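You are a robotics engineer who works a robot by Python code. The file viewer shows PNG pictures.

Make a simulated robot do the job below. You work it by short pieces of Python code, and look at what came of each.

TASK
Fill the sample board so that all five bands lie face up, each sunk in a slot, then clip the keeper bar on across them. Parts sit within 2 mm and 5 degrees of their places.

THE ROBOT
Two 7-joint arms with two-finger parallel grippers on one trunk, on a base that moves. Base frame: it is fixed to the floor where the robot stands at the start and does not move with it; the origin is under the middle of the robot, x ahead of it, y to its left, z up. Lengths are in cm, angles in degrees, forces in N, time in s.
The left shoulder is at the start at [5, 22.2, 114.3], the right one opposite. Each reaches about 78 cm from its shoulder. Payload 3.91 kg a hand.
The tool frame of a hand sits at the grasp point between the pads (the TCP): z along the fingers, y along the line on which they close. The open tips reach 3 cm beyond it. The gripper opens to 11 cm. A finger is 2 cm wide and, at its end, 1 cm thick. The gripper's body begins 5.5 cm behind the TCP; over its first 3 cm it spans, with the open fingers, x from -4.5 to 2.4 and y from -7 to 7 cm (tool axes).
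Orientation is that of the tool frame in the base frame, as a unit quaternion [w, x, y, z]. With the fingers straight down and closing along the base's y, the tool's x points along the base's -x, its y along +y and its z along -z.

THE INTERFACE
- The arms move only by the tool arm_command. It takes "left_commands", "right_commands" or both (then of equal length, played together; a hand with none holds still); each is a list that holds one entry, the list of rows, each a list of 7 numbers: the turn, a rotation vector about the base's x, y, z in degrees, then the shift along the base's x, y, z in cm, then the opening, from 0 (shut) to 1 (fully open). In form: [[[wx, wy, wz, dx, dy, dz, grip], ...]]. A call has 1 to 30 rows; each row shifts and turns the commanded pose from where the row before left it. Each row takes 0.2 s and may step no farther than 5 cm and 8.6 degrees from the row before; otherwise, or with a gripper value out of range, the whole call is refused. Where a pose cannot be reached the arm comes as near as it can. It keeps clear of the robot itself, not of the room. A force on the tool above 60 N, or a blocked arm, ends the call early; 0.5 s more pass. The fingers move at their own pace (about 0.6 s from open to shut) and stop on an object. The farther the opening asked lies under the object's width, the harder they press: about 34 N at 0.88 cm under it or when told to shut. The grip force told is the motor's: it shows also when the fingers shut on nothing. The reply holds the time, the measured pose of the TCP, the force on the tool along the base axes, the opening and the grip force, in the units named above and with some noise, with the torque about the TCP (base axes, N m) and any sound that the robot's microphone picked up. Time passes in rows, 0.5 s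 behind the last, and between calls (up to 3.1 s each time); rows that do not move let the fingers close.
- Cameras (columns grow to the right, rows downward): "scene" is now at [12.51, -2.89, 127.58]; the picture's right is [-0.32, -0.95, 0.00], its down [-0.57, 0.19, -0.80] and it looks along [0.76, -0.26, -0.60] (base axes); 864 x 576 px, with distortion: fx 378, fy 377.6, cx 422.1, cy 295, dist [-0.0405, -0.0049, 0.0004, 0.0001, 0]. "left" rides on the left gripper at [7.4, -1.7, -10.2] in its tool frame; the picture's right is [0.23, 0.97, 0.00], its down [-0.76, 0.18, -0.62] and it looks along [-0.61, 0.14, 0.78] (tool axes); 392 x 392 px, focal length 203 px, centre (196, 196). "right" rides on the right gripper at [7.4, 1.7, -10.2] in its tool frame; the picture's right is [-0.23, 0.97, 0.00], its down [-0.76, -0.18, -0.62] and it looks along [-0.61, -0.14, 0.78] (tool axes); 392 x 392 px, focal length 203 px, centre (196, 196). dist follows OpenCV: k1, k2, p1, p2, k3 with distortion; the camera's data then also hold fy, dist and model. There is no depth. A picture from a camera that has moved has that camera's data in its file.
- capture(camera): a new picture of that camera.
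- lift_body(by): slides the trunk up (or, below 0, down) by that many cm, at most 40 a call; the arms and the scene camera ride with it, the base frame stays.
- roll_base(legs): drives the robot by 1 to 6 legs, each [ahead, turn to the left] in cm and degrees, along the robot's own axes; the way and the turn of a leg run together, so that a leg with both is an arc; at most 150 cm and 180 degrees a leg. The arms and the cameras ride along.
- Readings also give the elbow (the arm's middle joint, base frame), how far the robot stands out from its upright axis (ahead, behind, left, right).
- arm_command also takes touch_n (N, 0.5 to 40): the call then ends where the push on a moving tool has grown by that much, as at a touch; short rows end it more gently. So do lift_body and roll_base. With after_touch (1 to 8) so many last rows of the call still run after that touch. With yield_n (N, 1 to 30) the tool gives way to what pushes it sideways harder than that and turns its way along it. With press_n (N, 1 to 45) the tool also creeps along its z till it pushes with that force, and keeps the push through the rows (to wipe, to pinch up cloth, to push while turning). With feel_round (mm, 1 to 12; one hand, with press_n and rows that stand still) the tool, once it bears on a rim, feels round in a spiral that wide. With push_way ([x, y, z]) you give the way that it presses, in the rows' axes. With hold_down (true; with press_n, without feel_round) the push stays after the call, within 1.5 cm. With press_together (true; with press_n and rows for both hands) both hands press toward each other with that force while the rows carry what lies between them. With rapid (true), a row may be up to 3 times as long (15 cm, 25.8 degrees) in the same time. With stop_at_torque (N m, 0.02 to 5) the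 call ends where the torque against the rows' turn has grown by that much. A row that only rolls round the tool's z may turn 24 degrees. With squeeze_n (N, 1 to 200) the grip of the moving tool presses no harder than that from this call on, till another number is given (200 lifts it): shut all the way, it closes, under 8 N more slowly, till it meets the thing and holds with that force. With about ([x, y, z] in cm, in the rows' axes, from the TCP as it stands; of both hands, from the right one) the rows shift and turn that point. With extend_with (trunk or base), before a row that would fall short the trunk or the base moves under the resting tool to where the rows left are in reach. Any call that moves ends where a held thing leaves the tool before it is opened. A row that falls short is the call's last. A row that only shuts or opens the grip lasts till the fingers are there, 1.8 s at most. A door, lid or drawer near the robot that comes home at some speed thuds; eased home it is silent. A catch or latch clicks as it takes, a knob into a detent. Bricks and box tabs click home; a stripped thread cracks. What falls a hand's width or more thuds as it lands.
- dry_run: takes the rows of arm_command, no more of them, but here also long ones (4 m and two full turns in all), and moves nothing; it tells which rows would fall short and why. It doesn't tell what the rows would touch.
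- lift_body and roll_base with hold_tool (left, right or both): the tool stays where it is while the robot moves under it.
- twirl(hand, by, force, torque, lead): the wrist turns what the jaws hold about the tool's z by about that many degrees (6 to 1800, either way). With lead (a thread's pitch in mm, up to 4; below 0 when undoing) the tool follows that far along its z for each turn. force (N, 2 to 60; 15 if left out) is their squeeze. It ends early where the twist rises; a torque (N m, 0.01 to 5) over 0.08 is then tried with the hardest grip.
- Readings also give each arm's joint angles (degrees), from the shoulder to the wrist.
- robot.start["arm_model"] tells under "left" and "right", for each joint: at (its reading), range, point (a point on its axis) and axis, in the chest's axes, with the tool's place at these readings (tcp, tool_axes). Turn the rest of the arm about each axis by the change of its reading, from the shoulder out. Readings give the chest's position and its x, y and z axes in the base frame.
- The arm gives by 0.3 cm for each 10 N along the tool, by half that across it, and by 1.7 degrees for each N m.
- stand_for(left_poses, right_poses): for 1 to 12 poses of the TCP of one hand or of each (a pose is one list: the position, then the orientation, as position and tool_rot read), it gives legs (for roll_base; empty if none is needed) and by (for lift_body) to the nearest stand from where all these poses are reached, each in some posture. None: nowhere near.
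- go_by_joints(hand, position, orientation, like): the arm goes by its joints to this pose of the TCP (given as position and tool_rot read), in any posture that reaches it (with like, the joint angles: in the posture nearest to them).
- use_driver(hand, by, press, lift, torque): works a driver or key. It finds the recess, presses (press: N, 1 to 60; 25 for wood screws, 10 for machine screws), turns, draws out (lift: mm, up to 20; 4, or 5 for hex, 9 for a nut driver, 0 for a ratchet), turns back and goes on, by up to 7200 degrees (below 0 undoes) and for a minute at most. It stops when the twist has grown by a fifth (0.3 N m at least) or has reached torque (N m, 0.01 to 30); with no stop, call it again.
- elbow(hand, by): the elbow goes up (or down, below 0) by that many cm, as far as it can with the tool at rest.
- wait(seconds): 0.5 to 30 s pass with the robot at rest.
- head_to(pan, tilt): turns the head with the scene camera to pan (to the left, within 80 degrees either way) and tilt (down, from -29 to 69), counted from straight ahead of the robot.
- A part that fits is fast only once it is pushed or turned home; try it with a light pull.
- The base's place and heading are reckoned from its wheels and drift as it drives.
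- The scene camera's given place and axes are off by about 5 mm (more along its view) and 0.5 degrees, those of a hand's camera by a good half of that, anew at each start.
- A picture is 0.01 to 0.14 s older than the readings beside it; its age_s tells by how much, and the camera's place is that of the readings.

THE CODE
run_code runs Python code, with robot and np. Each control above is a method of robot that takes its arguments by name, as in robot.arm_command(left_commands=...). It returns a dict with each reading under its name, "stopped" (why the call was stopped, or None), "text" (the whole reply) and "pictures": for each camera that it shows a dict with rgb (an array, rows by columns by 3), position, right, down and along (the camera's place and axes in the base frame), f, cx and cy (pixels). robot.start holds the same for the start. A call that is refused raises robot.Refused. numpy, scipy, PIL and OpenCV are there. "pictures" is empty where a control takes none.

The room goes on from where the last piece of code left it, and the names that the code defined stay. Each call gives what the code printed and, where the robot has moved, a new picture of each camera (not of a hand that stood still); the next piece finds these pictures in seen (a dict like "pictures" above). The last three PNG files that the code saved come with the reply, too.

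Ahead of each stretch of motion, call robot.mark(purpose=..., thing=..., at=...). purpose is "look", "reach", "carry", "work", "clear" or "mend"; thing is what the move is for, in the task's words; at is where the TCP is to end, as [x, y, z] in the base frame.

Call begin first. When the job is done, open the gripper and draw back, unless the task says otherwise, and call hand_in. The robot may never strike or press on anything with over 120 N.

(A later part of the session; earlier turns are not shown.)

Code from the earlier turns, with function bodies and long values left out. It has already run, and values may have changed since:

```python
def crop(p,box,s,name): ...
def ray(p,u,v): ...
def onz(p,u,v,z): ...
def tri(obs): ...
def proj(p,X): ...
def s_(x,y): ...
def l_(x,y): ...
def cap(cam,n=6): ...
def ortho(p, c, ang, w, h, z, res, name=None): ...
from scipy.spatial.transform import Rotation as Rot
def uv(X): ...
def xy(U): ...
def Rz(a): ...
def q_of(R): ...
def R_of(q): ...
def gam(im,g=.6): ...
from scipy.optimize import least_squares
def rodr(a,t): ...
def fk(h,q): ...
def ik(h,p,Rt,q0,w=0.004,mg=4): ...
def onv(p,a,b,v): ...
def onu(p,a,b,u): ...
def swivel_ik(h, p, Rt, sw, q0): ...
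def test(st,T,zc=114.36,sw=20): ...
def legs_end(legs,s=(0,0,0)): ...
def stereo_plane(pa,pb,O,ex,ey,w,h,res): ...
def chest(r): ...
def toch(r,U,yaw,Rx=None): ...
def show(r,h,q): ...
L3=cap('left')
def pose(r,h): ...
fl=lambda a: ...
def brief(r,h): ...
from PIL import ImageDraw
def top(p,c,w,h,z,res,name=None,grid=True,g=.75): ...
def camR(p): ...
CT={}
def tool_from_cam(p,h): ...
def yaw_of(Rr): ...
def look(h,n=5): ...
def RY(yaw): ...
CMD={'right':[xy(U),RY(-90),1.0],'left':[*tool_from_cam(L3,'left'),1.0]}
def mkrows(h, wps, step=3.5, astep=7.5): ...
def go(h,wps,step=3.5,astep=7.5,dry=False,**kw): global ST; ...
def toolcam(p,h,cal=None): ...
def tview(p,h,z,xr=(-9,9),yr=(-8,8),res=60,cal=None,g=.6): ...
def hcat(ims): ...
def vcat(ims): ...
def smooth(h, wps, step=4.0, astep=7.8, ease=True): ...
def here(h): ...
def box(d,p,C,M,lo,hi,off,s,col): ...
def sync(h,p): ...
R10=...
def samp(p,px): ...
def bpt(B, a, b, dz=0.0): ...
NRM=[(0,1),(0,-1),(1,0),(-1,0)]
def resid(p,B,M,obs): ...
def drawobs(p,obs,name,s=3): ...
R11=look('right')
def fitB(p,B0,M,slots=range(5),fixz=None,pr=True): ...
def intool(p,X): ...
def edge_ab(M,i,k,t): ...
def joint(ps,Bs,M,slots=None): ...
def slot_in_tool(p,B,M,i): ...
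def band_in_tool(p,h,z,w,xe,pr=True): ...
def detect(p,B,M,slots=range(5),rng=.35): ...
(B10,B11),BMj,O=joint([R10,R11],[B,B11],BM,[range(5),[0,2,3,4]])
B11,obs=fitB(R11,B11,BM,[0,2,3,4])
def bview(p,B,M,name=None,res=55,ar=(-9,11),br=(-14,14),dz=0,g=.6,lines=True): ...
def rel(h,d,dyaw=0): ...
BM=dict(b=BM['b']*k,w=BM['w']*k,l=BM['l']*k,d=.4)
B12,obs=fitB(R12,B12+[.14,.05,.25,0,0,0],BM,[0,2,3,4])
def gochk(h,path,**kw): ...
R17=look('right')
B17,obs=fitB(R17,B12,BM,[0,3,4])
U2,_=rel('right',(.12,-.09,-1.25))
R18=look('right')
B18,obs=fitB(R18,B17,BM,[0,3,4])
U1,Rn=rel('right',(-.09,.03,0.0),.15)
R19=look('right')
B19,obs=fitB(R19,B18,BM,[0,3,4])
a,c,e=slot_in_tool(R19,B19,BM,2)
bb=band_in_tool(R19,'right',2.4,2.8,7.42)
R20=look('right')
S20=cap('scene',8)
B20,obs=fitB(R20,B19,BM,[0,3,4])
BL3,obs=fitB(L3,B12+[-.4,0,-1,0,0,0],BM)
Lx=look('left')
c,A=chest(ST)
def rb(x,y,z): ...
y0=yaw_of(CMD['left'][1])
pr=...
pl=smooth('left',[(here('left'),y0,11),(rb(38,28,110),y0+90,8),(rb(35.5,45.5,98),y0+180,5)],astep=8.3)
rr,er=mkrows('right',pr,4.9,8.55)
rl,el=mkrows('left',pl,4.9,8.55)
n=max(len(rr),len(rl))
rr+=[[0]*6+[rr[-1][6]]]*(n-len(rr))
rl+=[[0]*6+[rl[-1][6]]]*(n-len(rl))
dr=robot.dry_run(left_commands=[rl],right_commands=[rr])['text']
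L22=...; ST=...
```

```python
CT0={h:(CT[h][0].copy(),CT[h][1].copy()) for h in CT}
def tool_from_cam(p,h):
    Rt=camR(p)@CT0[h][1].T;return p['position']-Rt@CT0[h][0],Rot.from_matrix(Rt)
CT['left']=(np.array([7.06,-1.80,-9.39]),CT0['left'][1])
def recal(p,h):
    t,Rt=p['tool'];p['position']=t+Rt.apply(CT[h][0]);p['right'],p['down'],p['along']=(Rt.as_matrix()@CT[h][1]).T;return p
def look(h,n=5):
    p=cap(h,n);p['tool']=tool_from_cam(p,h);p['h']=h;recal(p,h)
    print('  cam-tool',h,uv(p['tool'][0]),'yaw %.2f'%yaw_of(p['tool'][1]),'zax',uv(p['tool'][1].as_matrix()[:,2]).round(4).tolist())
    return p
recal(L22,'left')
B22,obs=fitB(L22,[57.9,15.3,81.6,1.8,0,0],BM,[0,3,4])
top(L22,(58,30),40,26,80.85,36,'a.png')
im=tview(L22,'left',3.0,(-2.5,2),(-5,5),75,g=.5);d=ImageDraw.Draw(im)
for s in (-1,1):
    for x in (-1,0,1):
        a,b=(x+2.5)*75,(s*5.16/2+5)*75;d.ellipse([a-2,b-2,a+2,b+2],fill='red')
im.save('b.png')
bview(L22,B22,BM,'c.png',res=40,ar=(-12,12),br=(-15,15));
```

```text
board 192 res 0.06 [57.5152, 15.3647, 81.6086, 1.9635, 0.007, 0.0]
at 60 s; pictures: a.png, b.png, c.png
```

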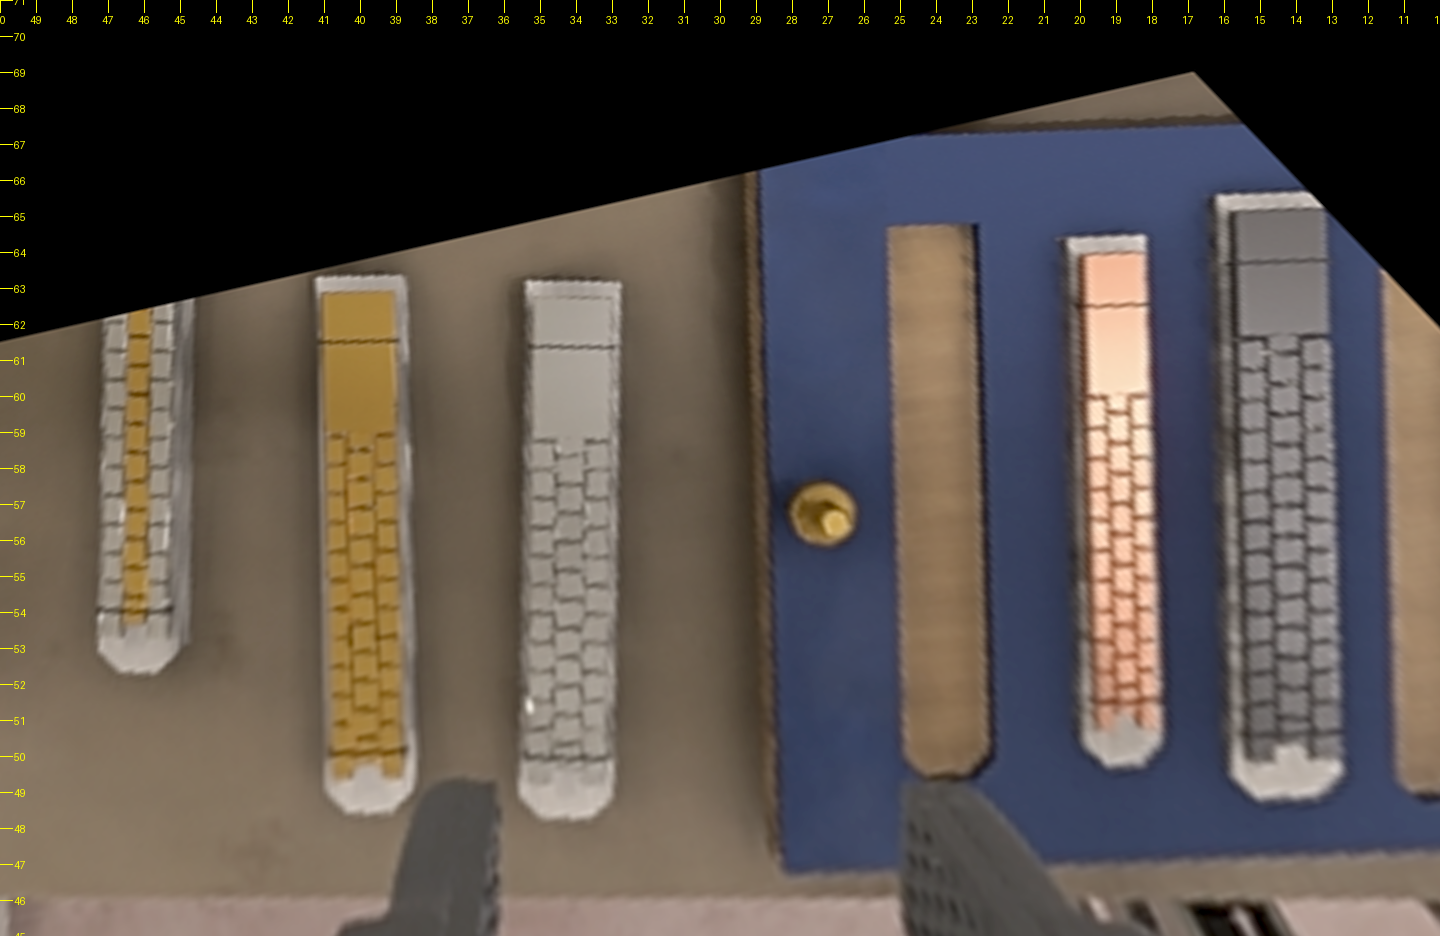

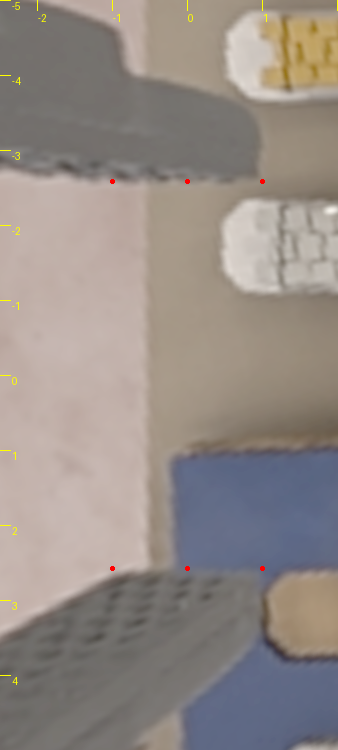

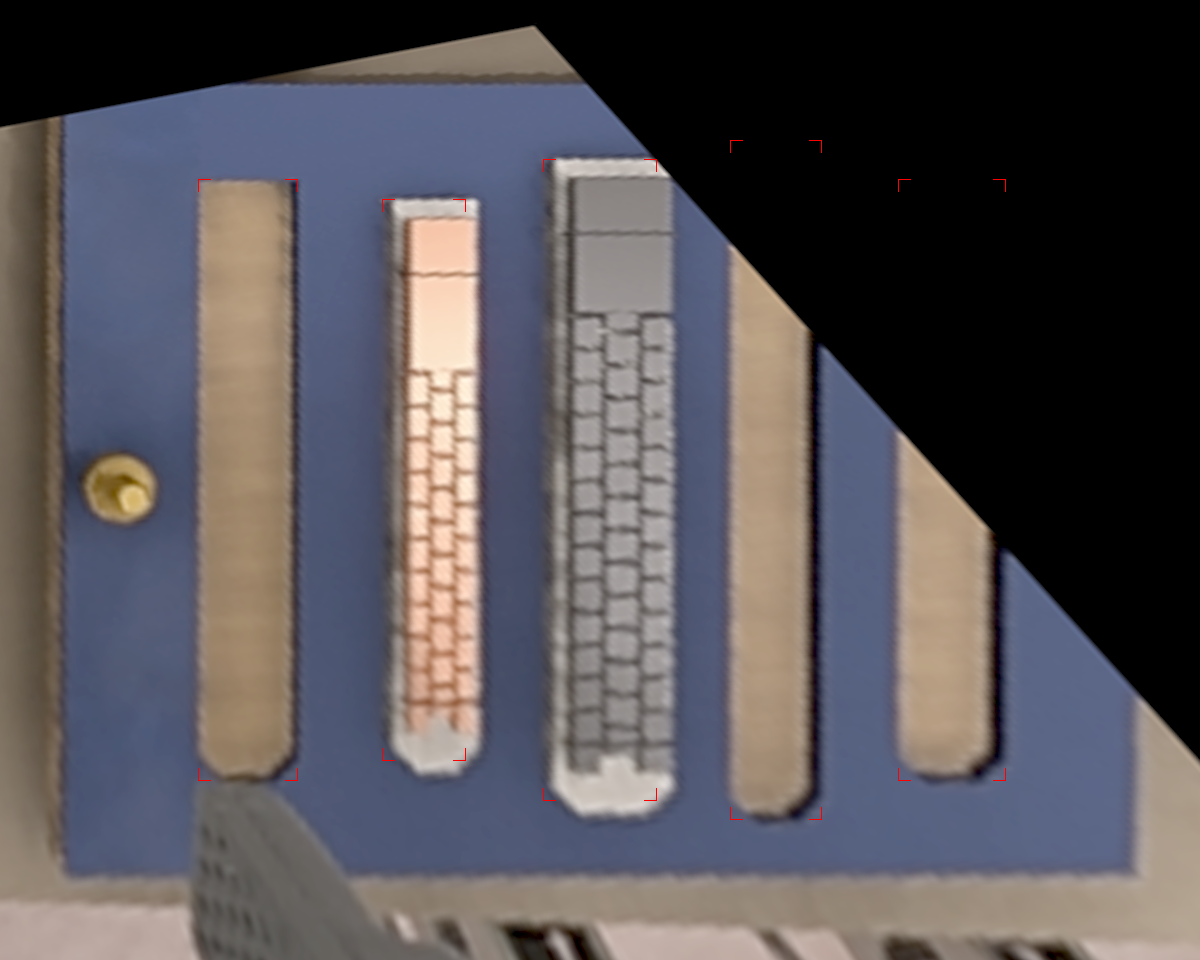

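```python
sync('left',L22);CMD['left'][1]=L22['tool'][1];CMD['right'][:2]=pose(ST,'right')
robot.mark(purpose="reach",thing="silver band",at=fl(xy((56.15,34.17,83.2))))
path=smooth('left',[(here('left'),179.6,5),((56.1,34.1,88),179.25,4.6),((56.15,34.17,84),179.25,4.6)],step=3.5)+[((56.15,34.17,83.25),179.25,4.6,2)]
r=gochk('left',path)
L23=look('left')
tview(L23,'left',2.4,(-7,9),(-7,7),70).save('a.png')
```

```text
left t 61.9 stopped None uvz [56.07 34.15 83.24] yaw 179.14 zax [0.0, -0.002, -1.0] F [-0.1, 0.3, 0.0] T [-0.01, -0.04, 0.02] open 4.53 gf 0.2 
   q [85.7, 84.2, -108.4, 97.7, -93.5, 67.6, 13.5] elbow [ 29.51  38.96 113.04] chest [15.53, -17.84, 114.28]
   >> left joints allow a turn about the tool's z of: [180.0, -150.0]
  cam-tool left [56.18 34.32 83.16] yaw 179.20 zax [0.0014, -0.0011, -1.0]
at 62 s; pictures: scene, left, a.png
```

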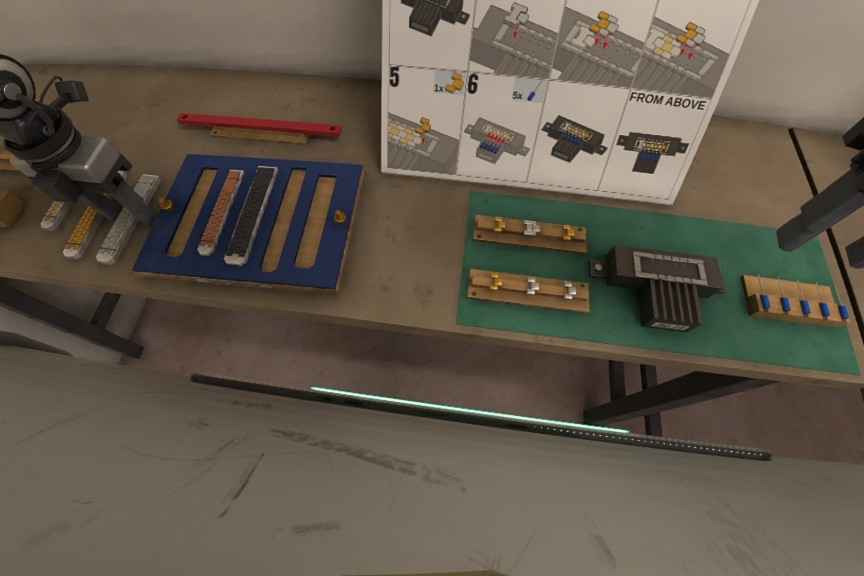

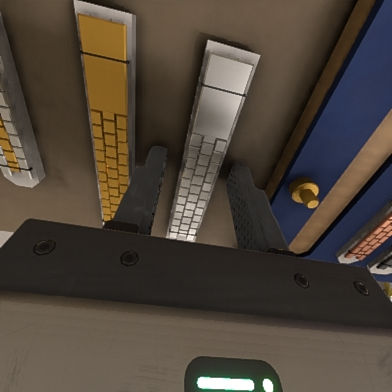

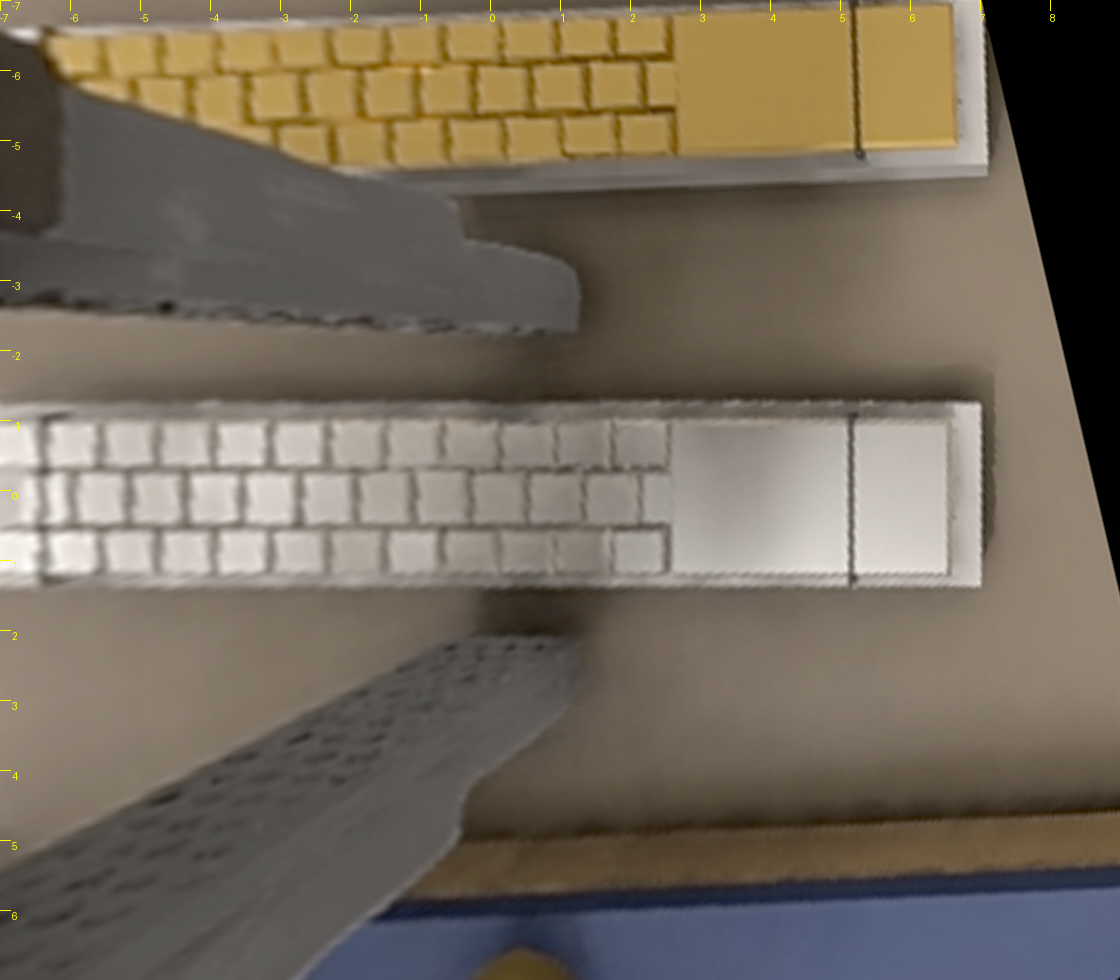

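```python
r=go('left',[(here('left'),None,0)])
L24=look('left');bb=band_in_tool(L24,'left',2.4,2.6,7.0)
def slot_target(B,i,xe,z): U=uv(bpt(B,BM['l'][i]/2-.08-xe,BM['b'][i]));U[2]=z;return U
Ut=slot_target(B22,4,bb['x'],85.5);yb=180+B22[3]
robot.mark(purpose="carry",thing="silver band",at=fl(xy((Ut[0],Ut[1],84.9))))
h0=here('left')
path=smooth('left',[(h0,179.25,0),(h0+[0,-.6,4],179.3,0),((56.8,27.5,89),180,0),((57.9,12,88.3),yb-.2,0),(Ut,yb,0)],step=3.4)
r=gochk('left',path)
L25=look('left')
B25,obs=fitB(L25,B22,BM,[0,3]);slot_in_tool(L25,B25,BM,4);bb=band_in_tool(L25,'left',2.4,2.6,7.0)
bview(L25,B25,BM,'a.png',res=45,ar=(-10,11),br=(-16,14));drawobs(L25,obs,'b.png')
```

```text
left t 62.7 stopped None uvz [56.07 34.16 83.24] yaw 179.14 zax [0.002, -0.002, -1.0] F [0.6, 0.7, -0.9] T [-0.02, 0.01, -0.03] open 2.51 gf 33.8 
   q [85.7, 84.2, -108.4, 97.7, -93.5, 67.6, 13.5] elbow [ 29.51  38.96 113.04] chest [15.53, -17.83, 114.28]
   >> left_mean force: [0.09, 0.39, -0.02]
   >> right_mean force: [-0.06, -0.05, 0.04]
   >> left joints allow a turn about the tool's z of: [180.0, -150.0]
  cam-tool left [56.18 34.32 83.16] yaw 179.20 zax [0.0015, -0.0012, -1.0]
  band {-1: [-1.567, -1.077, -1.077, -1.32], 1: [1.314, 1.308, 1.116, 1.309], 'x': 7.01}
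left t 65.5 stopped None uvz [58.23  6.44 85.55] yaw 182.02 zax [-0.004, -0.003, -1.0] F [0.8, 0.3, -0.7] T [0.04, 0.0, 0.03] open 2.51 gf 34.3 
   q [88.1, 50.2, -107.2, 115.3, -99.3, 73.7, 68.7] elbow [ 45.3   31.31 112.8 ] chest [15.53, -17.83, 114.2]
   >> left joints allow a turn about the tool's z of: [240.0, -100.0]
  cam-tool left [58.09  6.66 85.55] yaw -177.97 zax [-0.0001, 0.0014, -1.0]
  board 52 res 0.11 [51.7724, 15.1298, 81.9175, 2.2394, -0.0164, 0.0]
  slot 5 sq end [1.533, 0.089, 3.753] mid [-5.977, 0.117, 3.631] round end [-13.487, 0.144, 3.508]
  band {-1: [-1.57, -1.343, -1.342, -1.327], 1: [1.322, 1.317, 1.315, 1.316], 'x': 7.015}
at 66 s; pictures: scene, left, a.png, b.png
```

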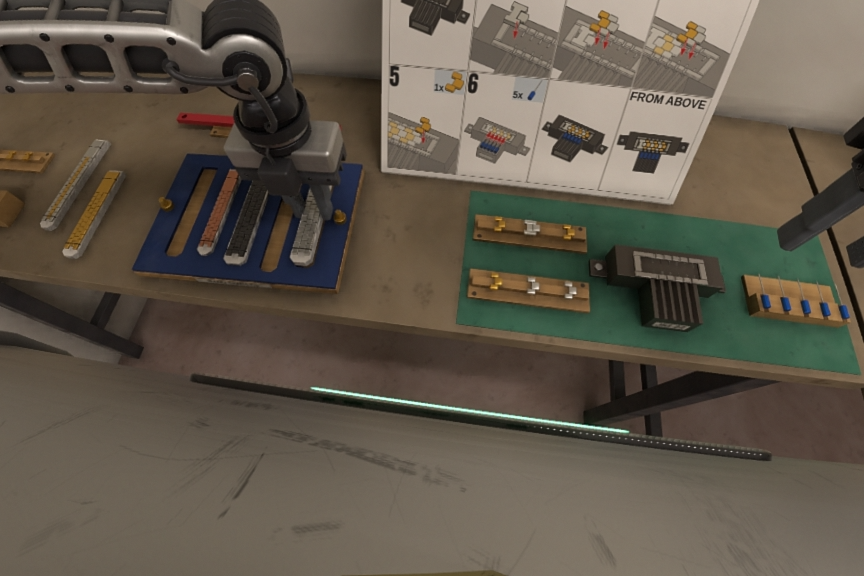

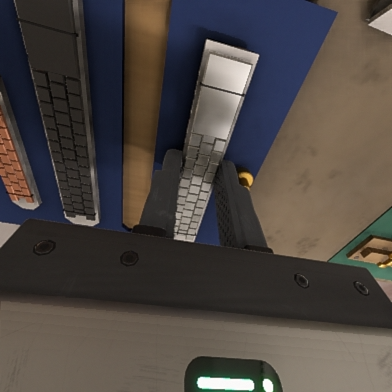

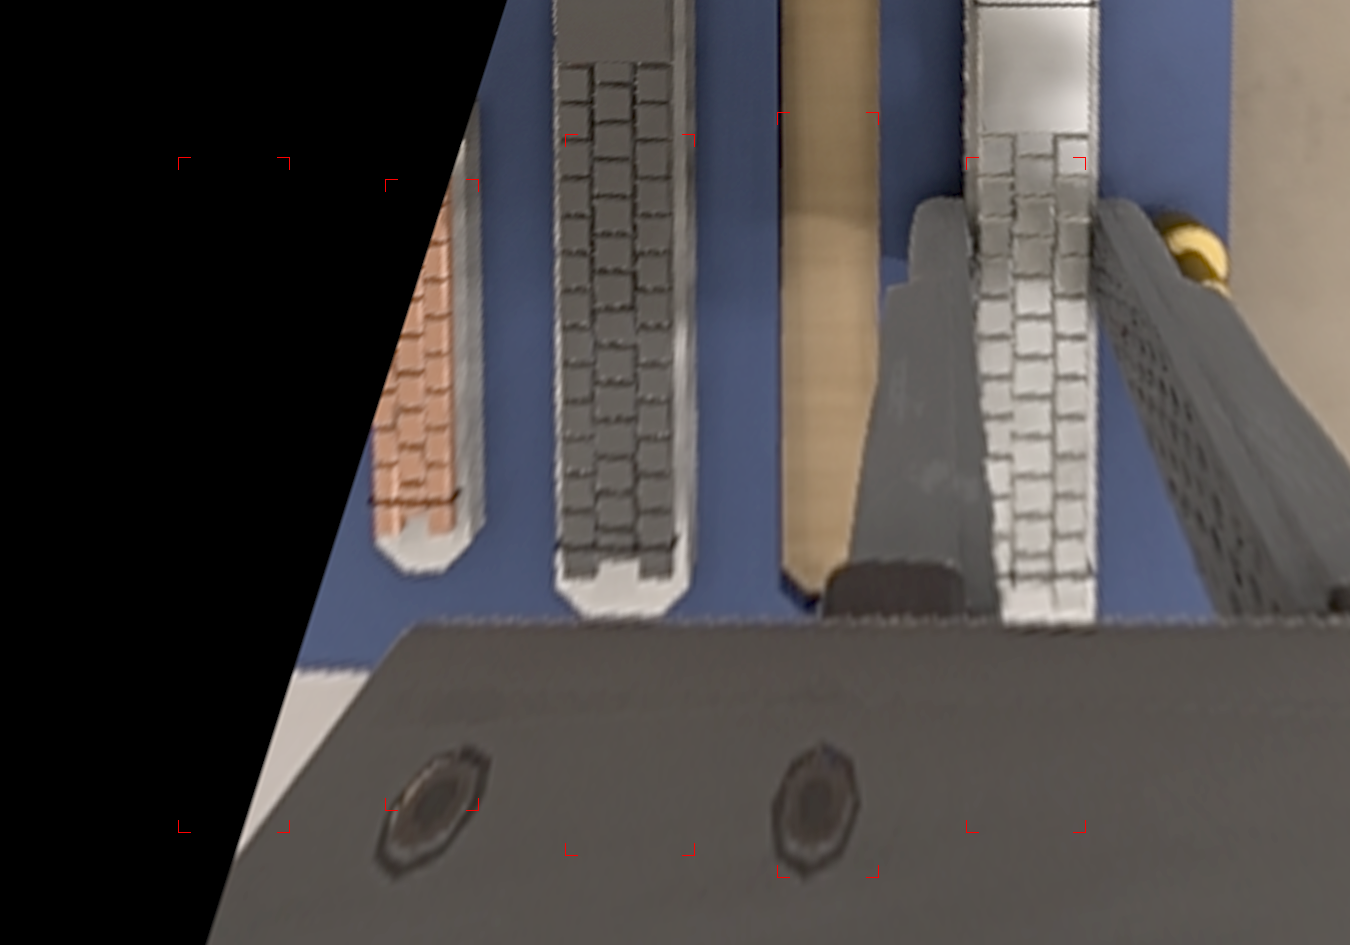

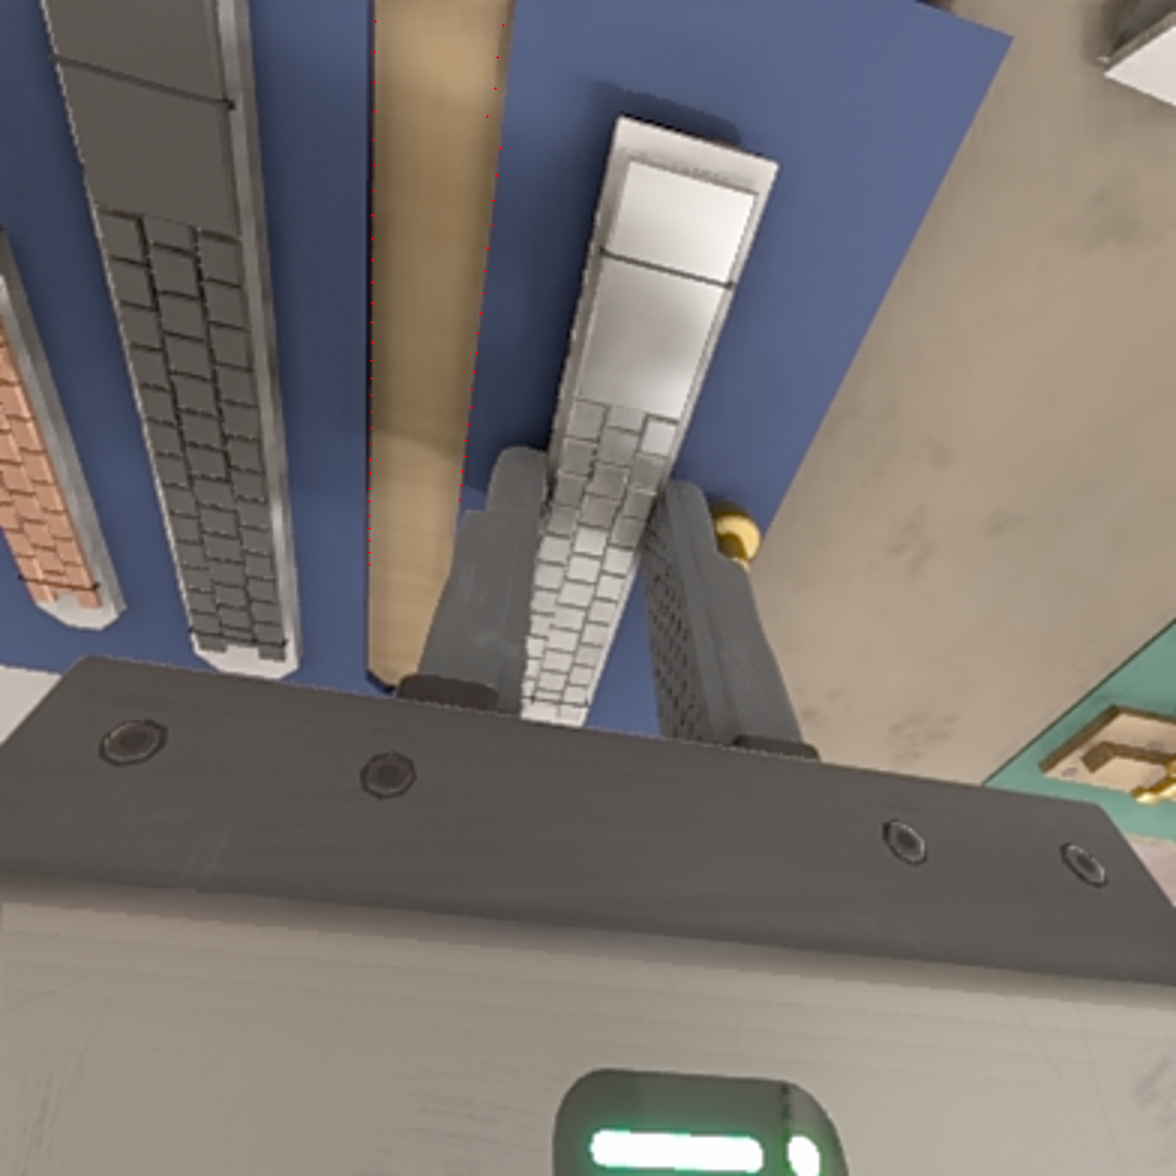

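```python
B10,_=fitB(R10,B10+[.14,0,.3,0,0,0],BM);B11,_=fitB(R11,B11+[.14,.05,.25,0,0,0],BM,[0,2,3,4])
BM6=dict(b=np.r_[BM['b'],0],w=np.r_[BM['w'],26.85],l=np.r_[BM['l'],19.8],d=.4)
detect_slots=detect
def detect_outer(p,B,M,rng=.35):
    obs=[];H,W=p['rgb'].shape[:2];ss=np.linspace(-rng,rng,57)
    C=uv(p['position']);c,s=np.cos(np.radians(B[3])),np.sin(np.radians(B[3]))
    ca,cb=c*(C[0]-B[0])+s*(C[1]-B[1]),-s*(C[0]-B[0])+c*(C[1]-B[1])
    for k in range(4):
        for t in (np.arange(-9.5,9.6,.3) if k<2 else np.arange(-13.1,13.2,.2)):
            a,b=edge_ab(M,5,k,t);n=NRM[k]
            if (ca-a)*n[0]+(cb-b)*n[1]>0: continue
            px=proj(p,bpt(B,a+n[0]*ss,b+n[1]*ss))
            if px.min()<0 or px[:,0].max()>W-1 or px[:,1].max()>H-1: continue
            v=samp(p,px);ins=v[:4].mean(0);out=v[-3:].mean(0)
            if not(ins[2]>1.5*ins[0] and out[0]>1.12*out[2] and out[0]>ins[0]+20):continue
            g=np.gradient(v@[.3,.59,.11]);j=np.argmax(np.convolve(g,np.ones(5),'same'))
            hw=int(np.clip(1.3/np.linalg.norm(px[1]-px[0]),3,20));lo,hi=max(0,j-hw),min(57,j+hw+1);w=np.clip(g[lo:hi],0,None)
            if w.sum()>0: obs.append((5,k,t,False,(px[lo:hi]*w[:,None]).sum(0)/w.sum()))
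    return obs
def toboard(p,B,px,dz=0):
    o,d=ray(p,*px);O=bpt(B,0,0,dz);x=np.linalg.solve(np.c_[bpt(B,1,0,dz)-O,bpt(B,0,1,dz)-O,-d],o-O);return x[:2]
for n,p,b in (('R10',R10,B10),('R11',R11,B11),('R17',R17,B17),('R18',R18,B18),('L22',L22,B22),('L3',L3,BL3)):
    obs=detect_outer(p,b,BM6);print(n,[(k,sum(o[1]==k for o in obs),round(float(np.median([toboard(p,b,o[4])[int(k<2)] for o in obs if o[1]==k])),3)) for k in range(4) if any(o[1]==k for o in obs)])
```

```text
board 340 res 0.12 [57.9225, 14.8024, 81.6246, 0.8771, -0.0009, 0.0034]
  board 227 res 0.15 [57.7441, 14.9322, 81.606, 0.8828, 0.0022, 0.0031]
R10 [(0, 53, 13.435), (1, 39, -13.43), (3, 5, -9.891)]
R11 [(0, 45, 13.435), (2, 17, 10.036), (3, 7, -9.954)]
R17 [(0, 34, 13.447), (1, 19, -13.441), (2, 11, 9.937)]
R18 [(0, 29, 13.452), (1, 18, -13.457), (2, 24, 9.863)]
L22 [(1, 13, -13.401), (2, 30, 10.163), (3, 111, -9.911)]
L3 [(0, 57, 13.471), (1, 56, -13.427), (2, 100, 9.89)]
at 66 s; pictures: none, as the robot has not moved
```

```python
BM6['w'][5]=26.88;BM6['l'][5]=19.8
def fitB2(p,B0,slots,outer=(0,1,2,3),tilt=(0.004,0)):
    B=np.array(B0,float)
    for it in range(3):
        rng=.45 if it==0 else .3
        obs=detect_slots(p,B,BM6,slots,rng)+[o for o in detect_outer(p,B,BM6,min(rng,.3)) if o[1] in outer]
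        s=least_squares(lambda x:np.r_[resid(p,x,BM6,obs),50*(x[4:6]-tilt),2*(x[2]-81.6),.3*(x[0]-B0[0])],B,loss='soft_l1',f_scale=.2);B=s.x
    from collections import Counter
    print('  board',dict(Counter((o[0],o[1]) for o in obs)),'res %.2f'%np.median(abs(s.fun)),B.round(4).tolist())
    return B,obs
B25,obs=fitB2(L25,B22,[3]);slot_in_tool(L25,B25,BM,4)
bview(L25,B25,BM,'a.png',res=50,ar=(-10.5,11),br=(-15,7))
tview(L25,'left',4.0,(4,11),(-4,5.5),110,g=.45).save('b.png')
```

```text
board {(3, 0): 38, (3, 1): 23, (5, 1): 31, (5, 2): 1, (5, 3): 8} res 0.07 [57.3519, 15.3802, 81.7265, 1.9064, 0.0048, 0.009]
  slot 5 sq end [7.067, 0.081, 3.864] mid [-0.443, 0.064, 3.901] round end [-7.953, 0.048, 3.937]
at 66 s; pictures: a.png, b.png
```

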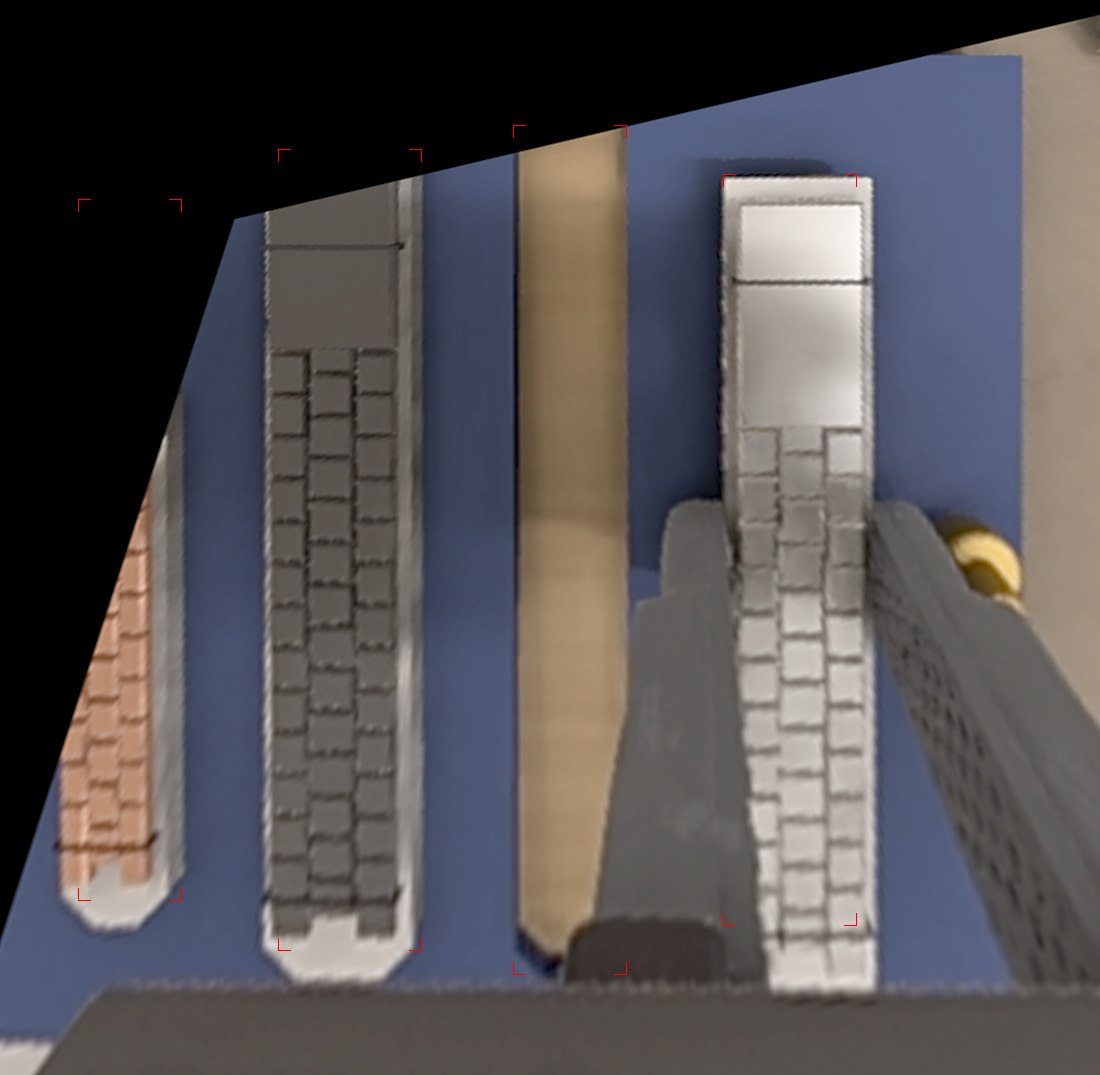

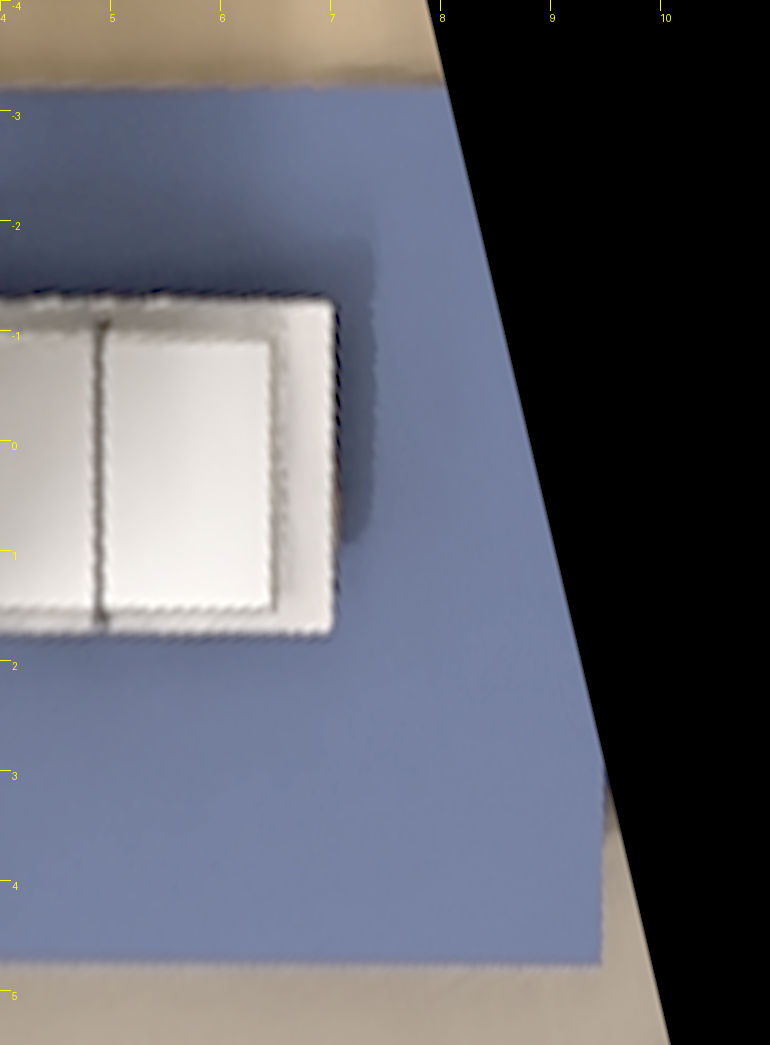

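```python
U1,Rn=rel('left',(-.03,-.05,-.3),-.12);U2,_=rel('left',(-.03,-.05,-.55))
r=go('left',[(U1,Rn,0,1),(U2,None,0,2)],touch_n=3)
L26=look('left')
B26,obs=fitB2(L26,B25,[3]);a,c,e=slot_in_tool(L26,B26,BM,4);bb=band_in_tool(L26,'left',2.4,2.6,7.0)
ok=.03<a[0]-bb['x']<.15 and abs(a[1]-.012)<.055 and abs(e[1]-.012)<.055 and c[2]<3.55
print(ok)
if ok:
    robot.mark(purpose="clear",thing="silver band",at=fl(xy((58.2,6.6,89))))
    r=go('left',[(here('left'),None,3.25)])
L27=look('left');S27=cap('scene',8)
B27,obs=fitB2(L27,B26,[3])
hcat([bview(L26,B26,BM,res=50,ar=(-9,11),br=(-14,2)),bview(L27,B27,BM,res=50,ar=(-9,11),br=(-14,2))]).save('a.png')
crop(S27,(190,160,370,300),6,'b.png')
```

```text
left t 66.5 stopped None uvz [58.31  6.49 85.03] yaw 182.02 zax [-0.004, -0.003, -1.0] F [0.5, 0.9, -0.6] T [0.02, -0.04, 0.03] open 2.51 gf 33.8 
   q [87.5, 50.0, -107.3, 114.7, -99.8, 73.2, 68.6] elbow [ 45.54  30.92 112.63] chest [15.53, -17.83, 114.2]
   >> left joints allow a turn about the tool's z of: [240.0, -100.0]
  cam-tool left [58.26  6.59 84.97] yaw -177.95 zax [-0.0012, 0.0004, -1.0]
  board {(3, 0): 39, (3, 1): 22, (5, 1): 31, (5, 2): 3, (5, 3): 5} res 0.09 [57.3928, 15.3133, 81.5715, 2.0067, 0.0041, 0.0072]
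  slot 5 sq end [6.953, 0.055, 3.421] mid [-0.557, 0.05, 3.461] round end [-8.067, 0.045, 3.501]
  band {-1: [-1.32, -1.335, -1.082, -1.322], 1: [1.322, 1.316, 1.315, 1.316], 'x': 7.015}
False
  cam-tool left [58.26  6.59 84.97] yaw -177.95 zax [-0.0012, 0.0004, -1.0]
  board {(3, 0): 39, (3, 1): 22, (5, 1): 31, (5, 2): 3, (5, 3): 6} res 0.09 [57.3913, 15.3148, 81.5615, 2.0084, 0.004, 0.0062]
at 67 s; pictures: scene, left, a.png, b.png
```

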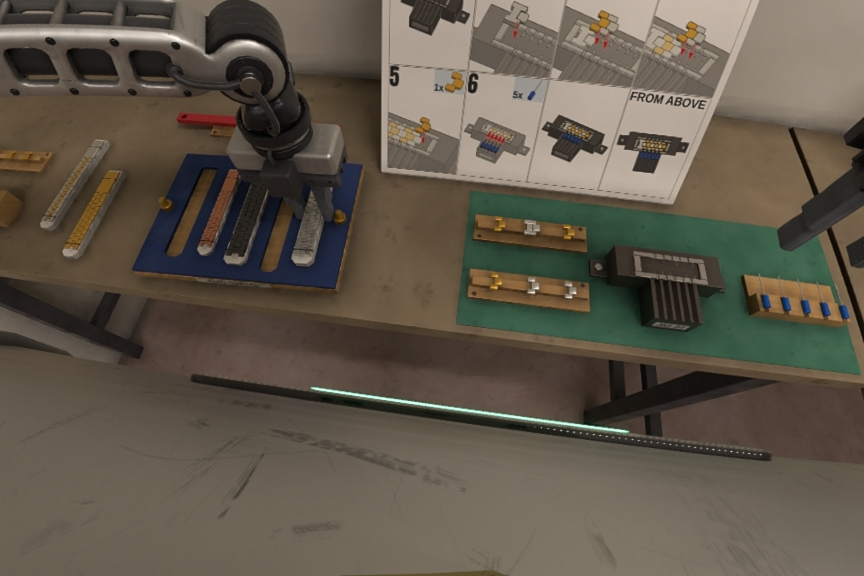

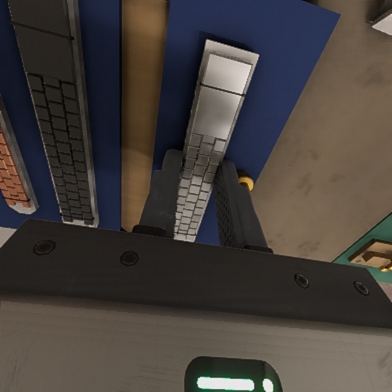

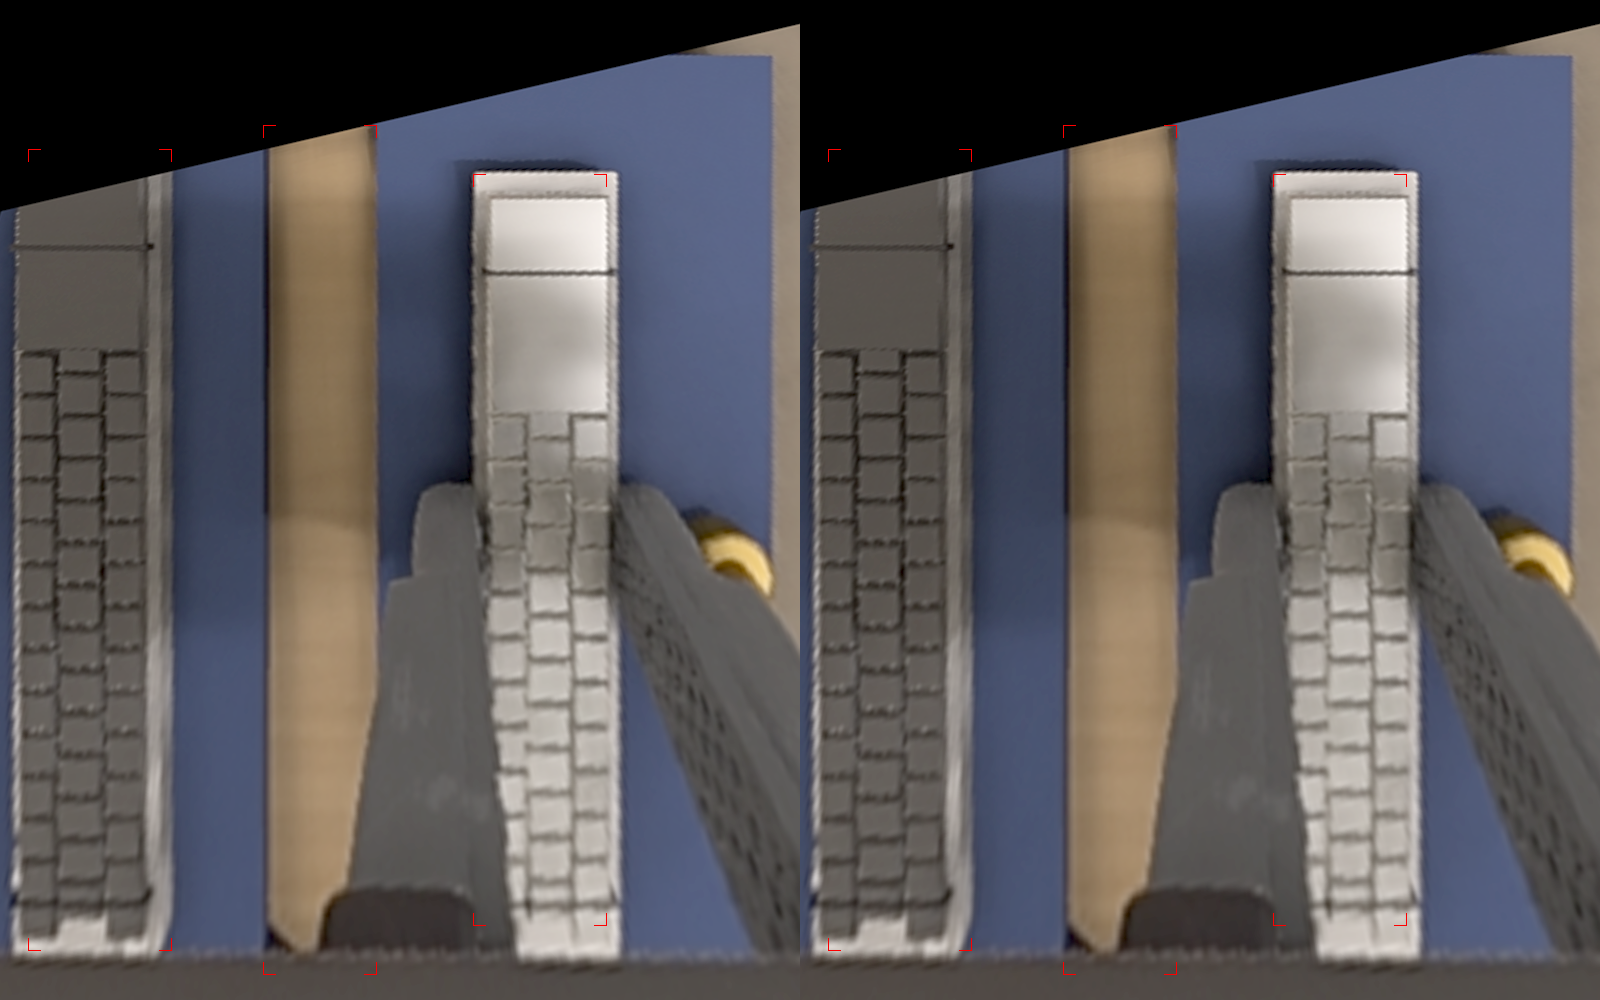

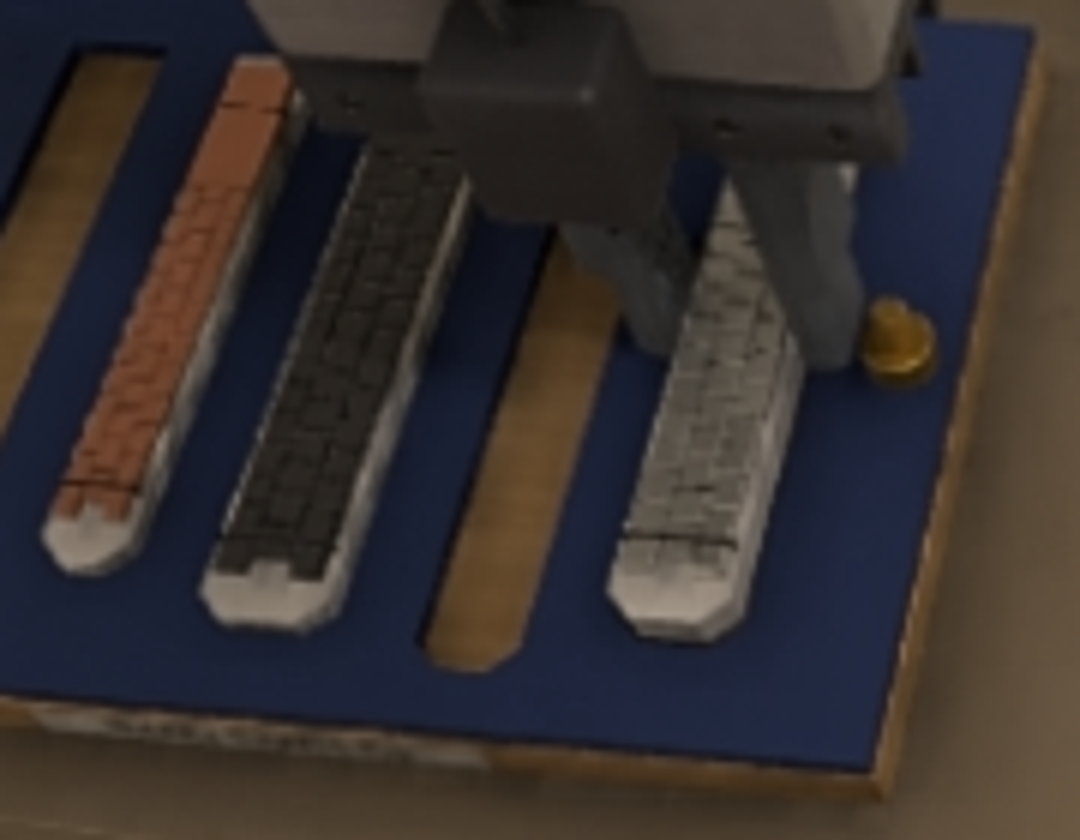

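```python
U1,Rn=rel('left',(-.16,-.05,-.07),0)
r=go('left',[(U1,Rn,0,1)])
L26=look('left')
B26,obs=fitB2(L26,B25,[3]);a,c,e=slot_in_tool(L26,B26,BM,4);bb=band_in_tool(L26,'left',2.4,2.6,7.0)
ok=.03<a[0]-bb['x']<.15 and abs(a[1]-.012)<.055 and abs(e[1]-.012)<.055 and c[2]<3.55
print(ok)
if ok:
    robot.mark(purpose="clear",thing="silver band",at=fl(xy((58.2,6.6,89))))
    r=go('left',[(here('left'),None,3.0)])
L27=look('left');S27=cap('scene',8)
B27,obs=fitB2(L27,B26,[3])
hcat([bview(L26,B26,BM,res=45,ar=(-9,11),br=(-14,2)),bview(L27,B27,BM,res=45,ar=(-9,11),br=(-14,2))]).save('a.png')
crop(S27,(190,160,370,300),6,'b.png')
```

```text
left t 67.0 stopped None uvz [58.09  6.54 84.95] yaw 182.02 zax [-0.002, -0.002, -1.0] F [0.7, -0.5, 0.9] T [0.03, 0.04, 0.01] open 2.51 gf 33.8 
   q [87.4, 50.0, -107.4, 115.0, -100.0, 73.2, 68.8] elbow [ 45.43  30.72 112.56] chest [15.54, -17.84, 114.2]
   >> left joints allow a turn about the tool's z of: [240.0, -100.0]
  cam-tool left [58.11  6.54 84.95] yaw -178.05 zax [0.0007, 0.0013, -1.0]
  board {(3, 0): 38, (3, 1): 22, (5, 1): 31, (5, 3): 6} res 0.08 [57.4319, 15.2919, 81.6464, 1.8872, 0.0058, 0.0089]
  slot 5 sq end [7.119, 0.041, 3.345] mid [-0.391, 0.033, 3.384] round end [-7.901, 0.025, 3.422]
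  band {-1: [-1.566, -1.329, -1.081, -1.32], 1: [1.322, 1.316, 1.315, 1.315], 'x': 7.016}
True
left t 67.7 stopped None uvz [58.05  6.47 84.93] yaw 182.02 zax [-0.004, -0.003, -1.0] F [-0.5, 0.2, 0.2] T [-0.02, 0.01, -0.01] open 3.0 gf 0.2 
   q [87.3, 49.9, -107.4, 115.0, -100.0, 73.2, 68.9] elbow [ 45.43  30.72 112.56] chest [15.53, -17.83, 114.2]
   >> left_mean force: [1.14, 0.26, 0.04]
   >> right_mean force: [-0.14, -0.03, -0.04]
   >> left joints allow a turn about the tool's z of: [240.0, -100.0]
  cam-tool left [58.08  6.49 84.93] yaw -178.07 zax [-0.001, 0.0014, -1.0]
  board {(3, 0): 38, (3, 1): 22, (5, 1): 31, (5, 3): 6} res 0.07 [57.4372, 15.2121, 81.6438, 1.8482, 0.0042, 0.0081]
at 68 s; pictures: scene, left, a.png, b.png
```

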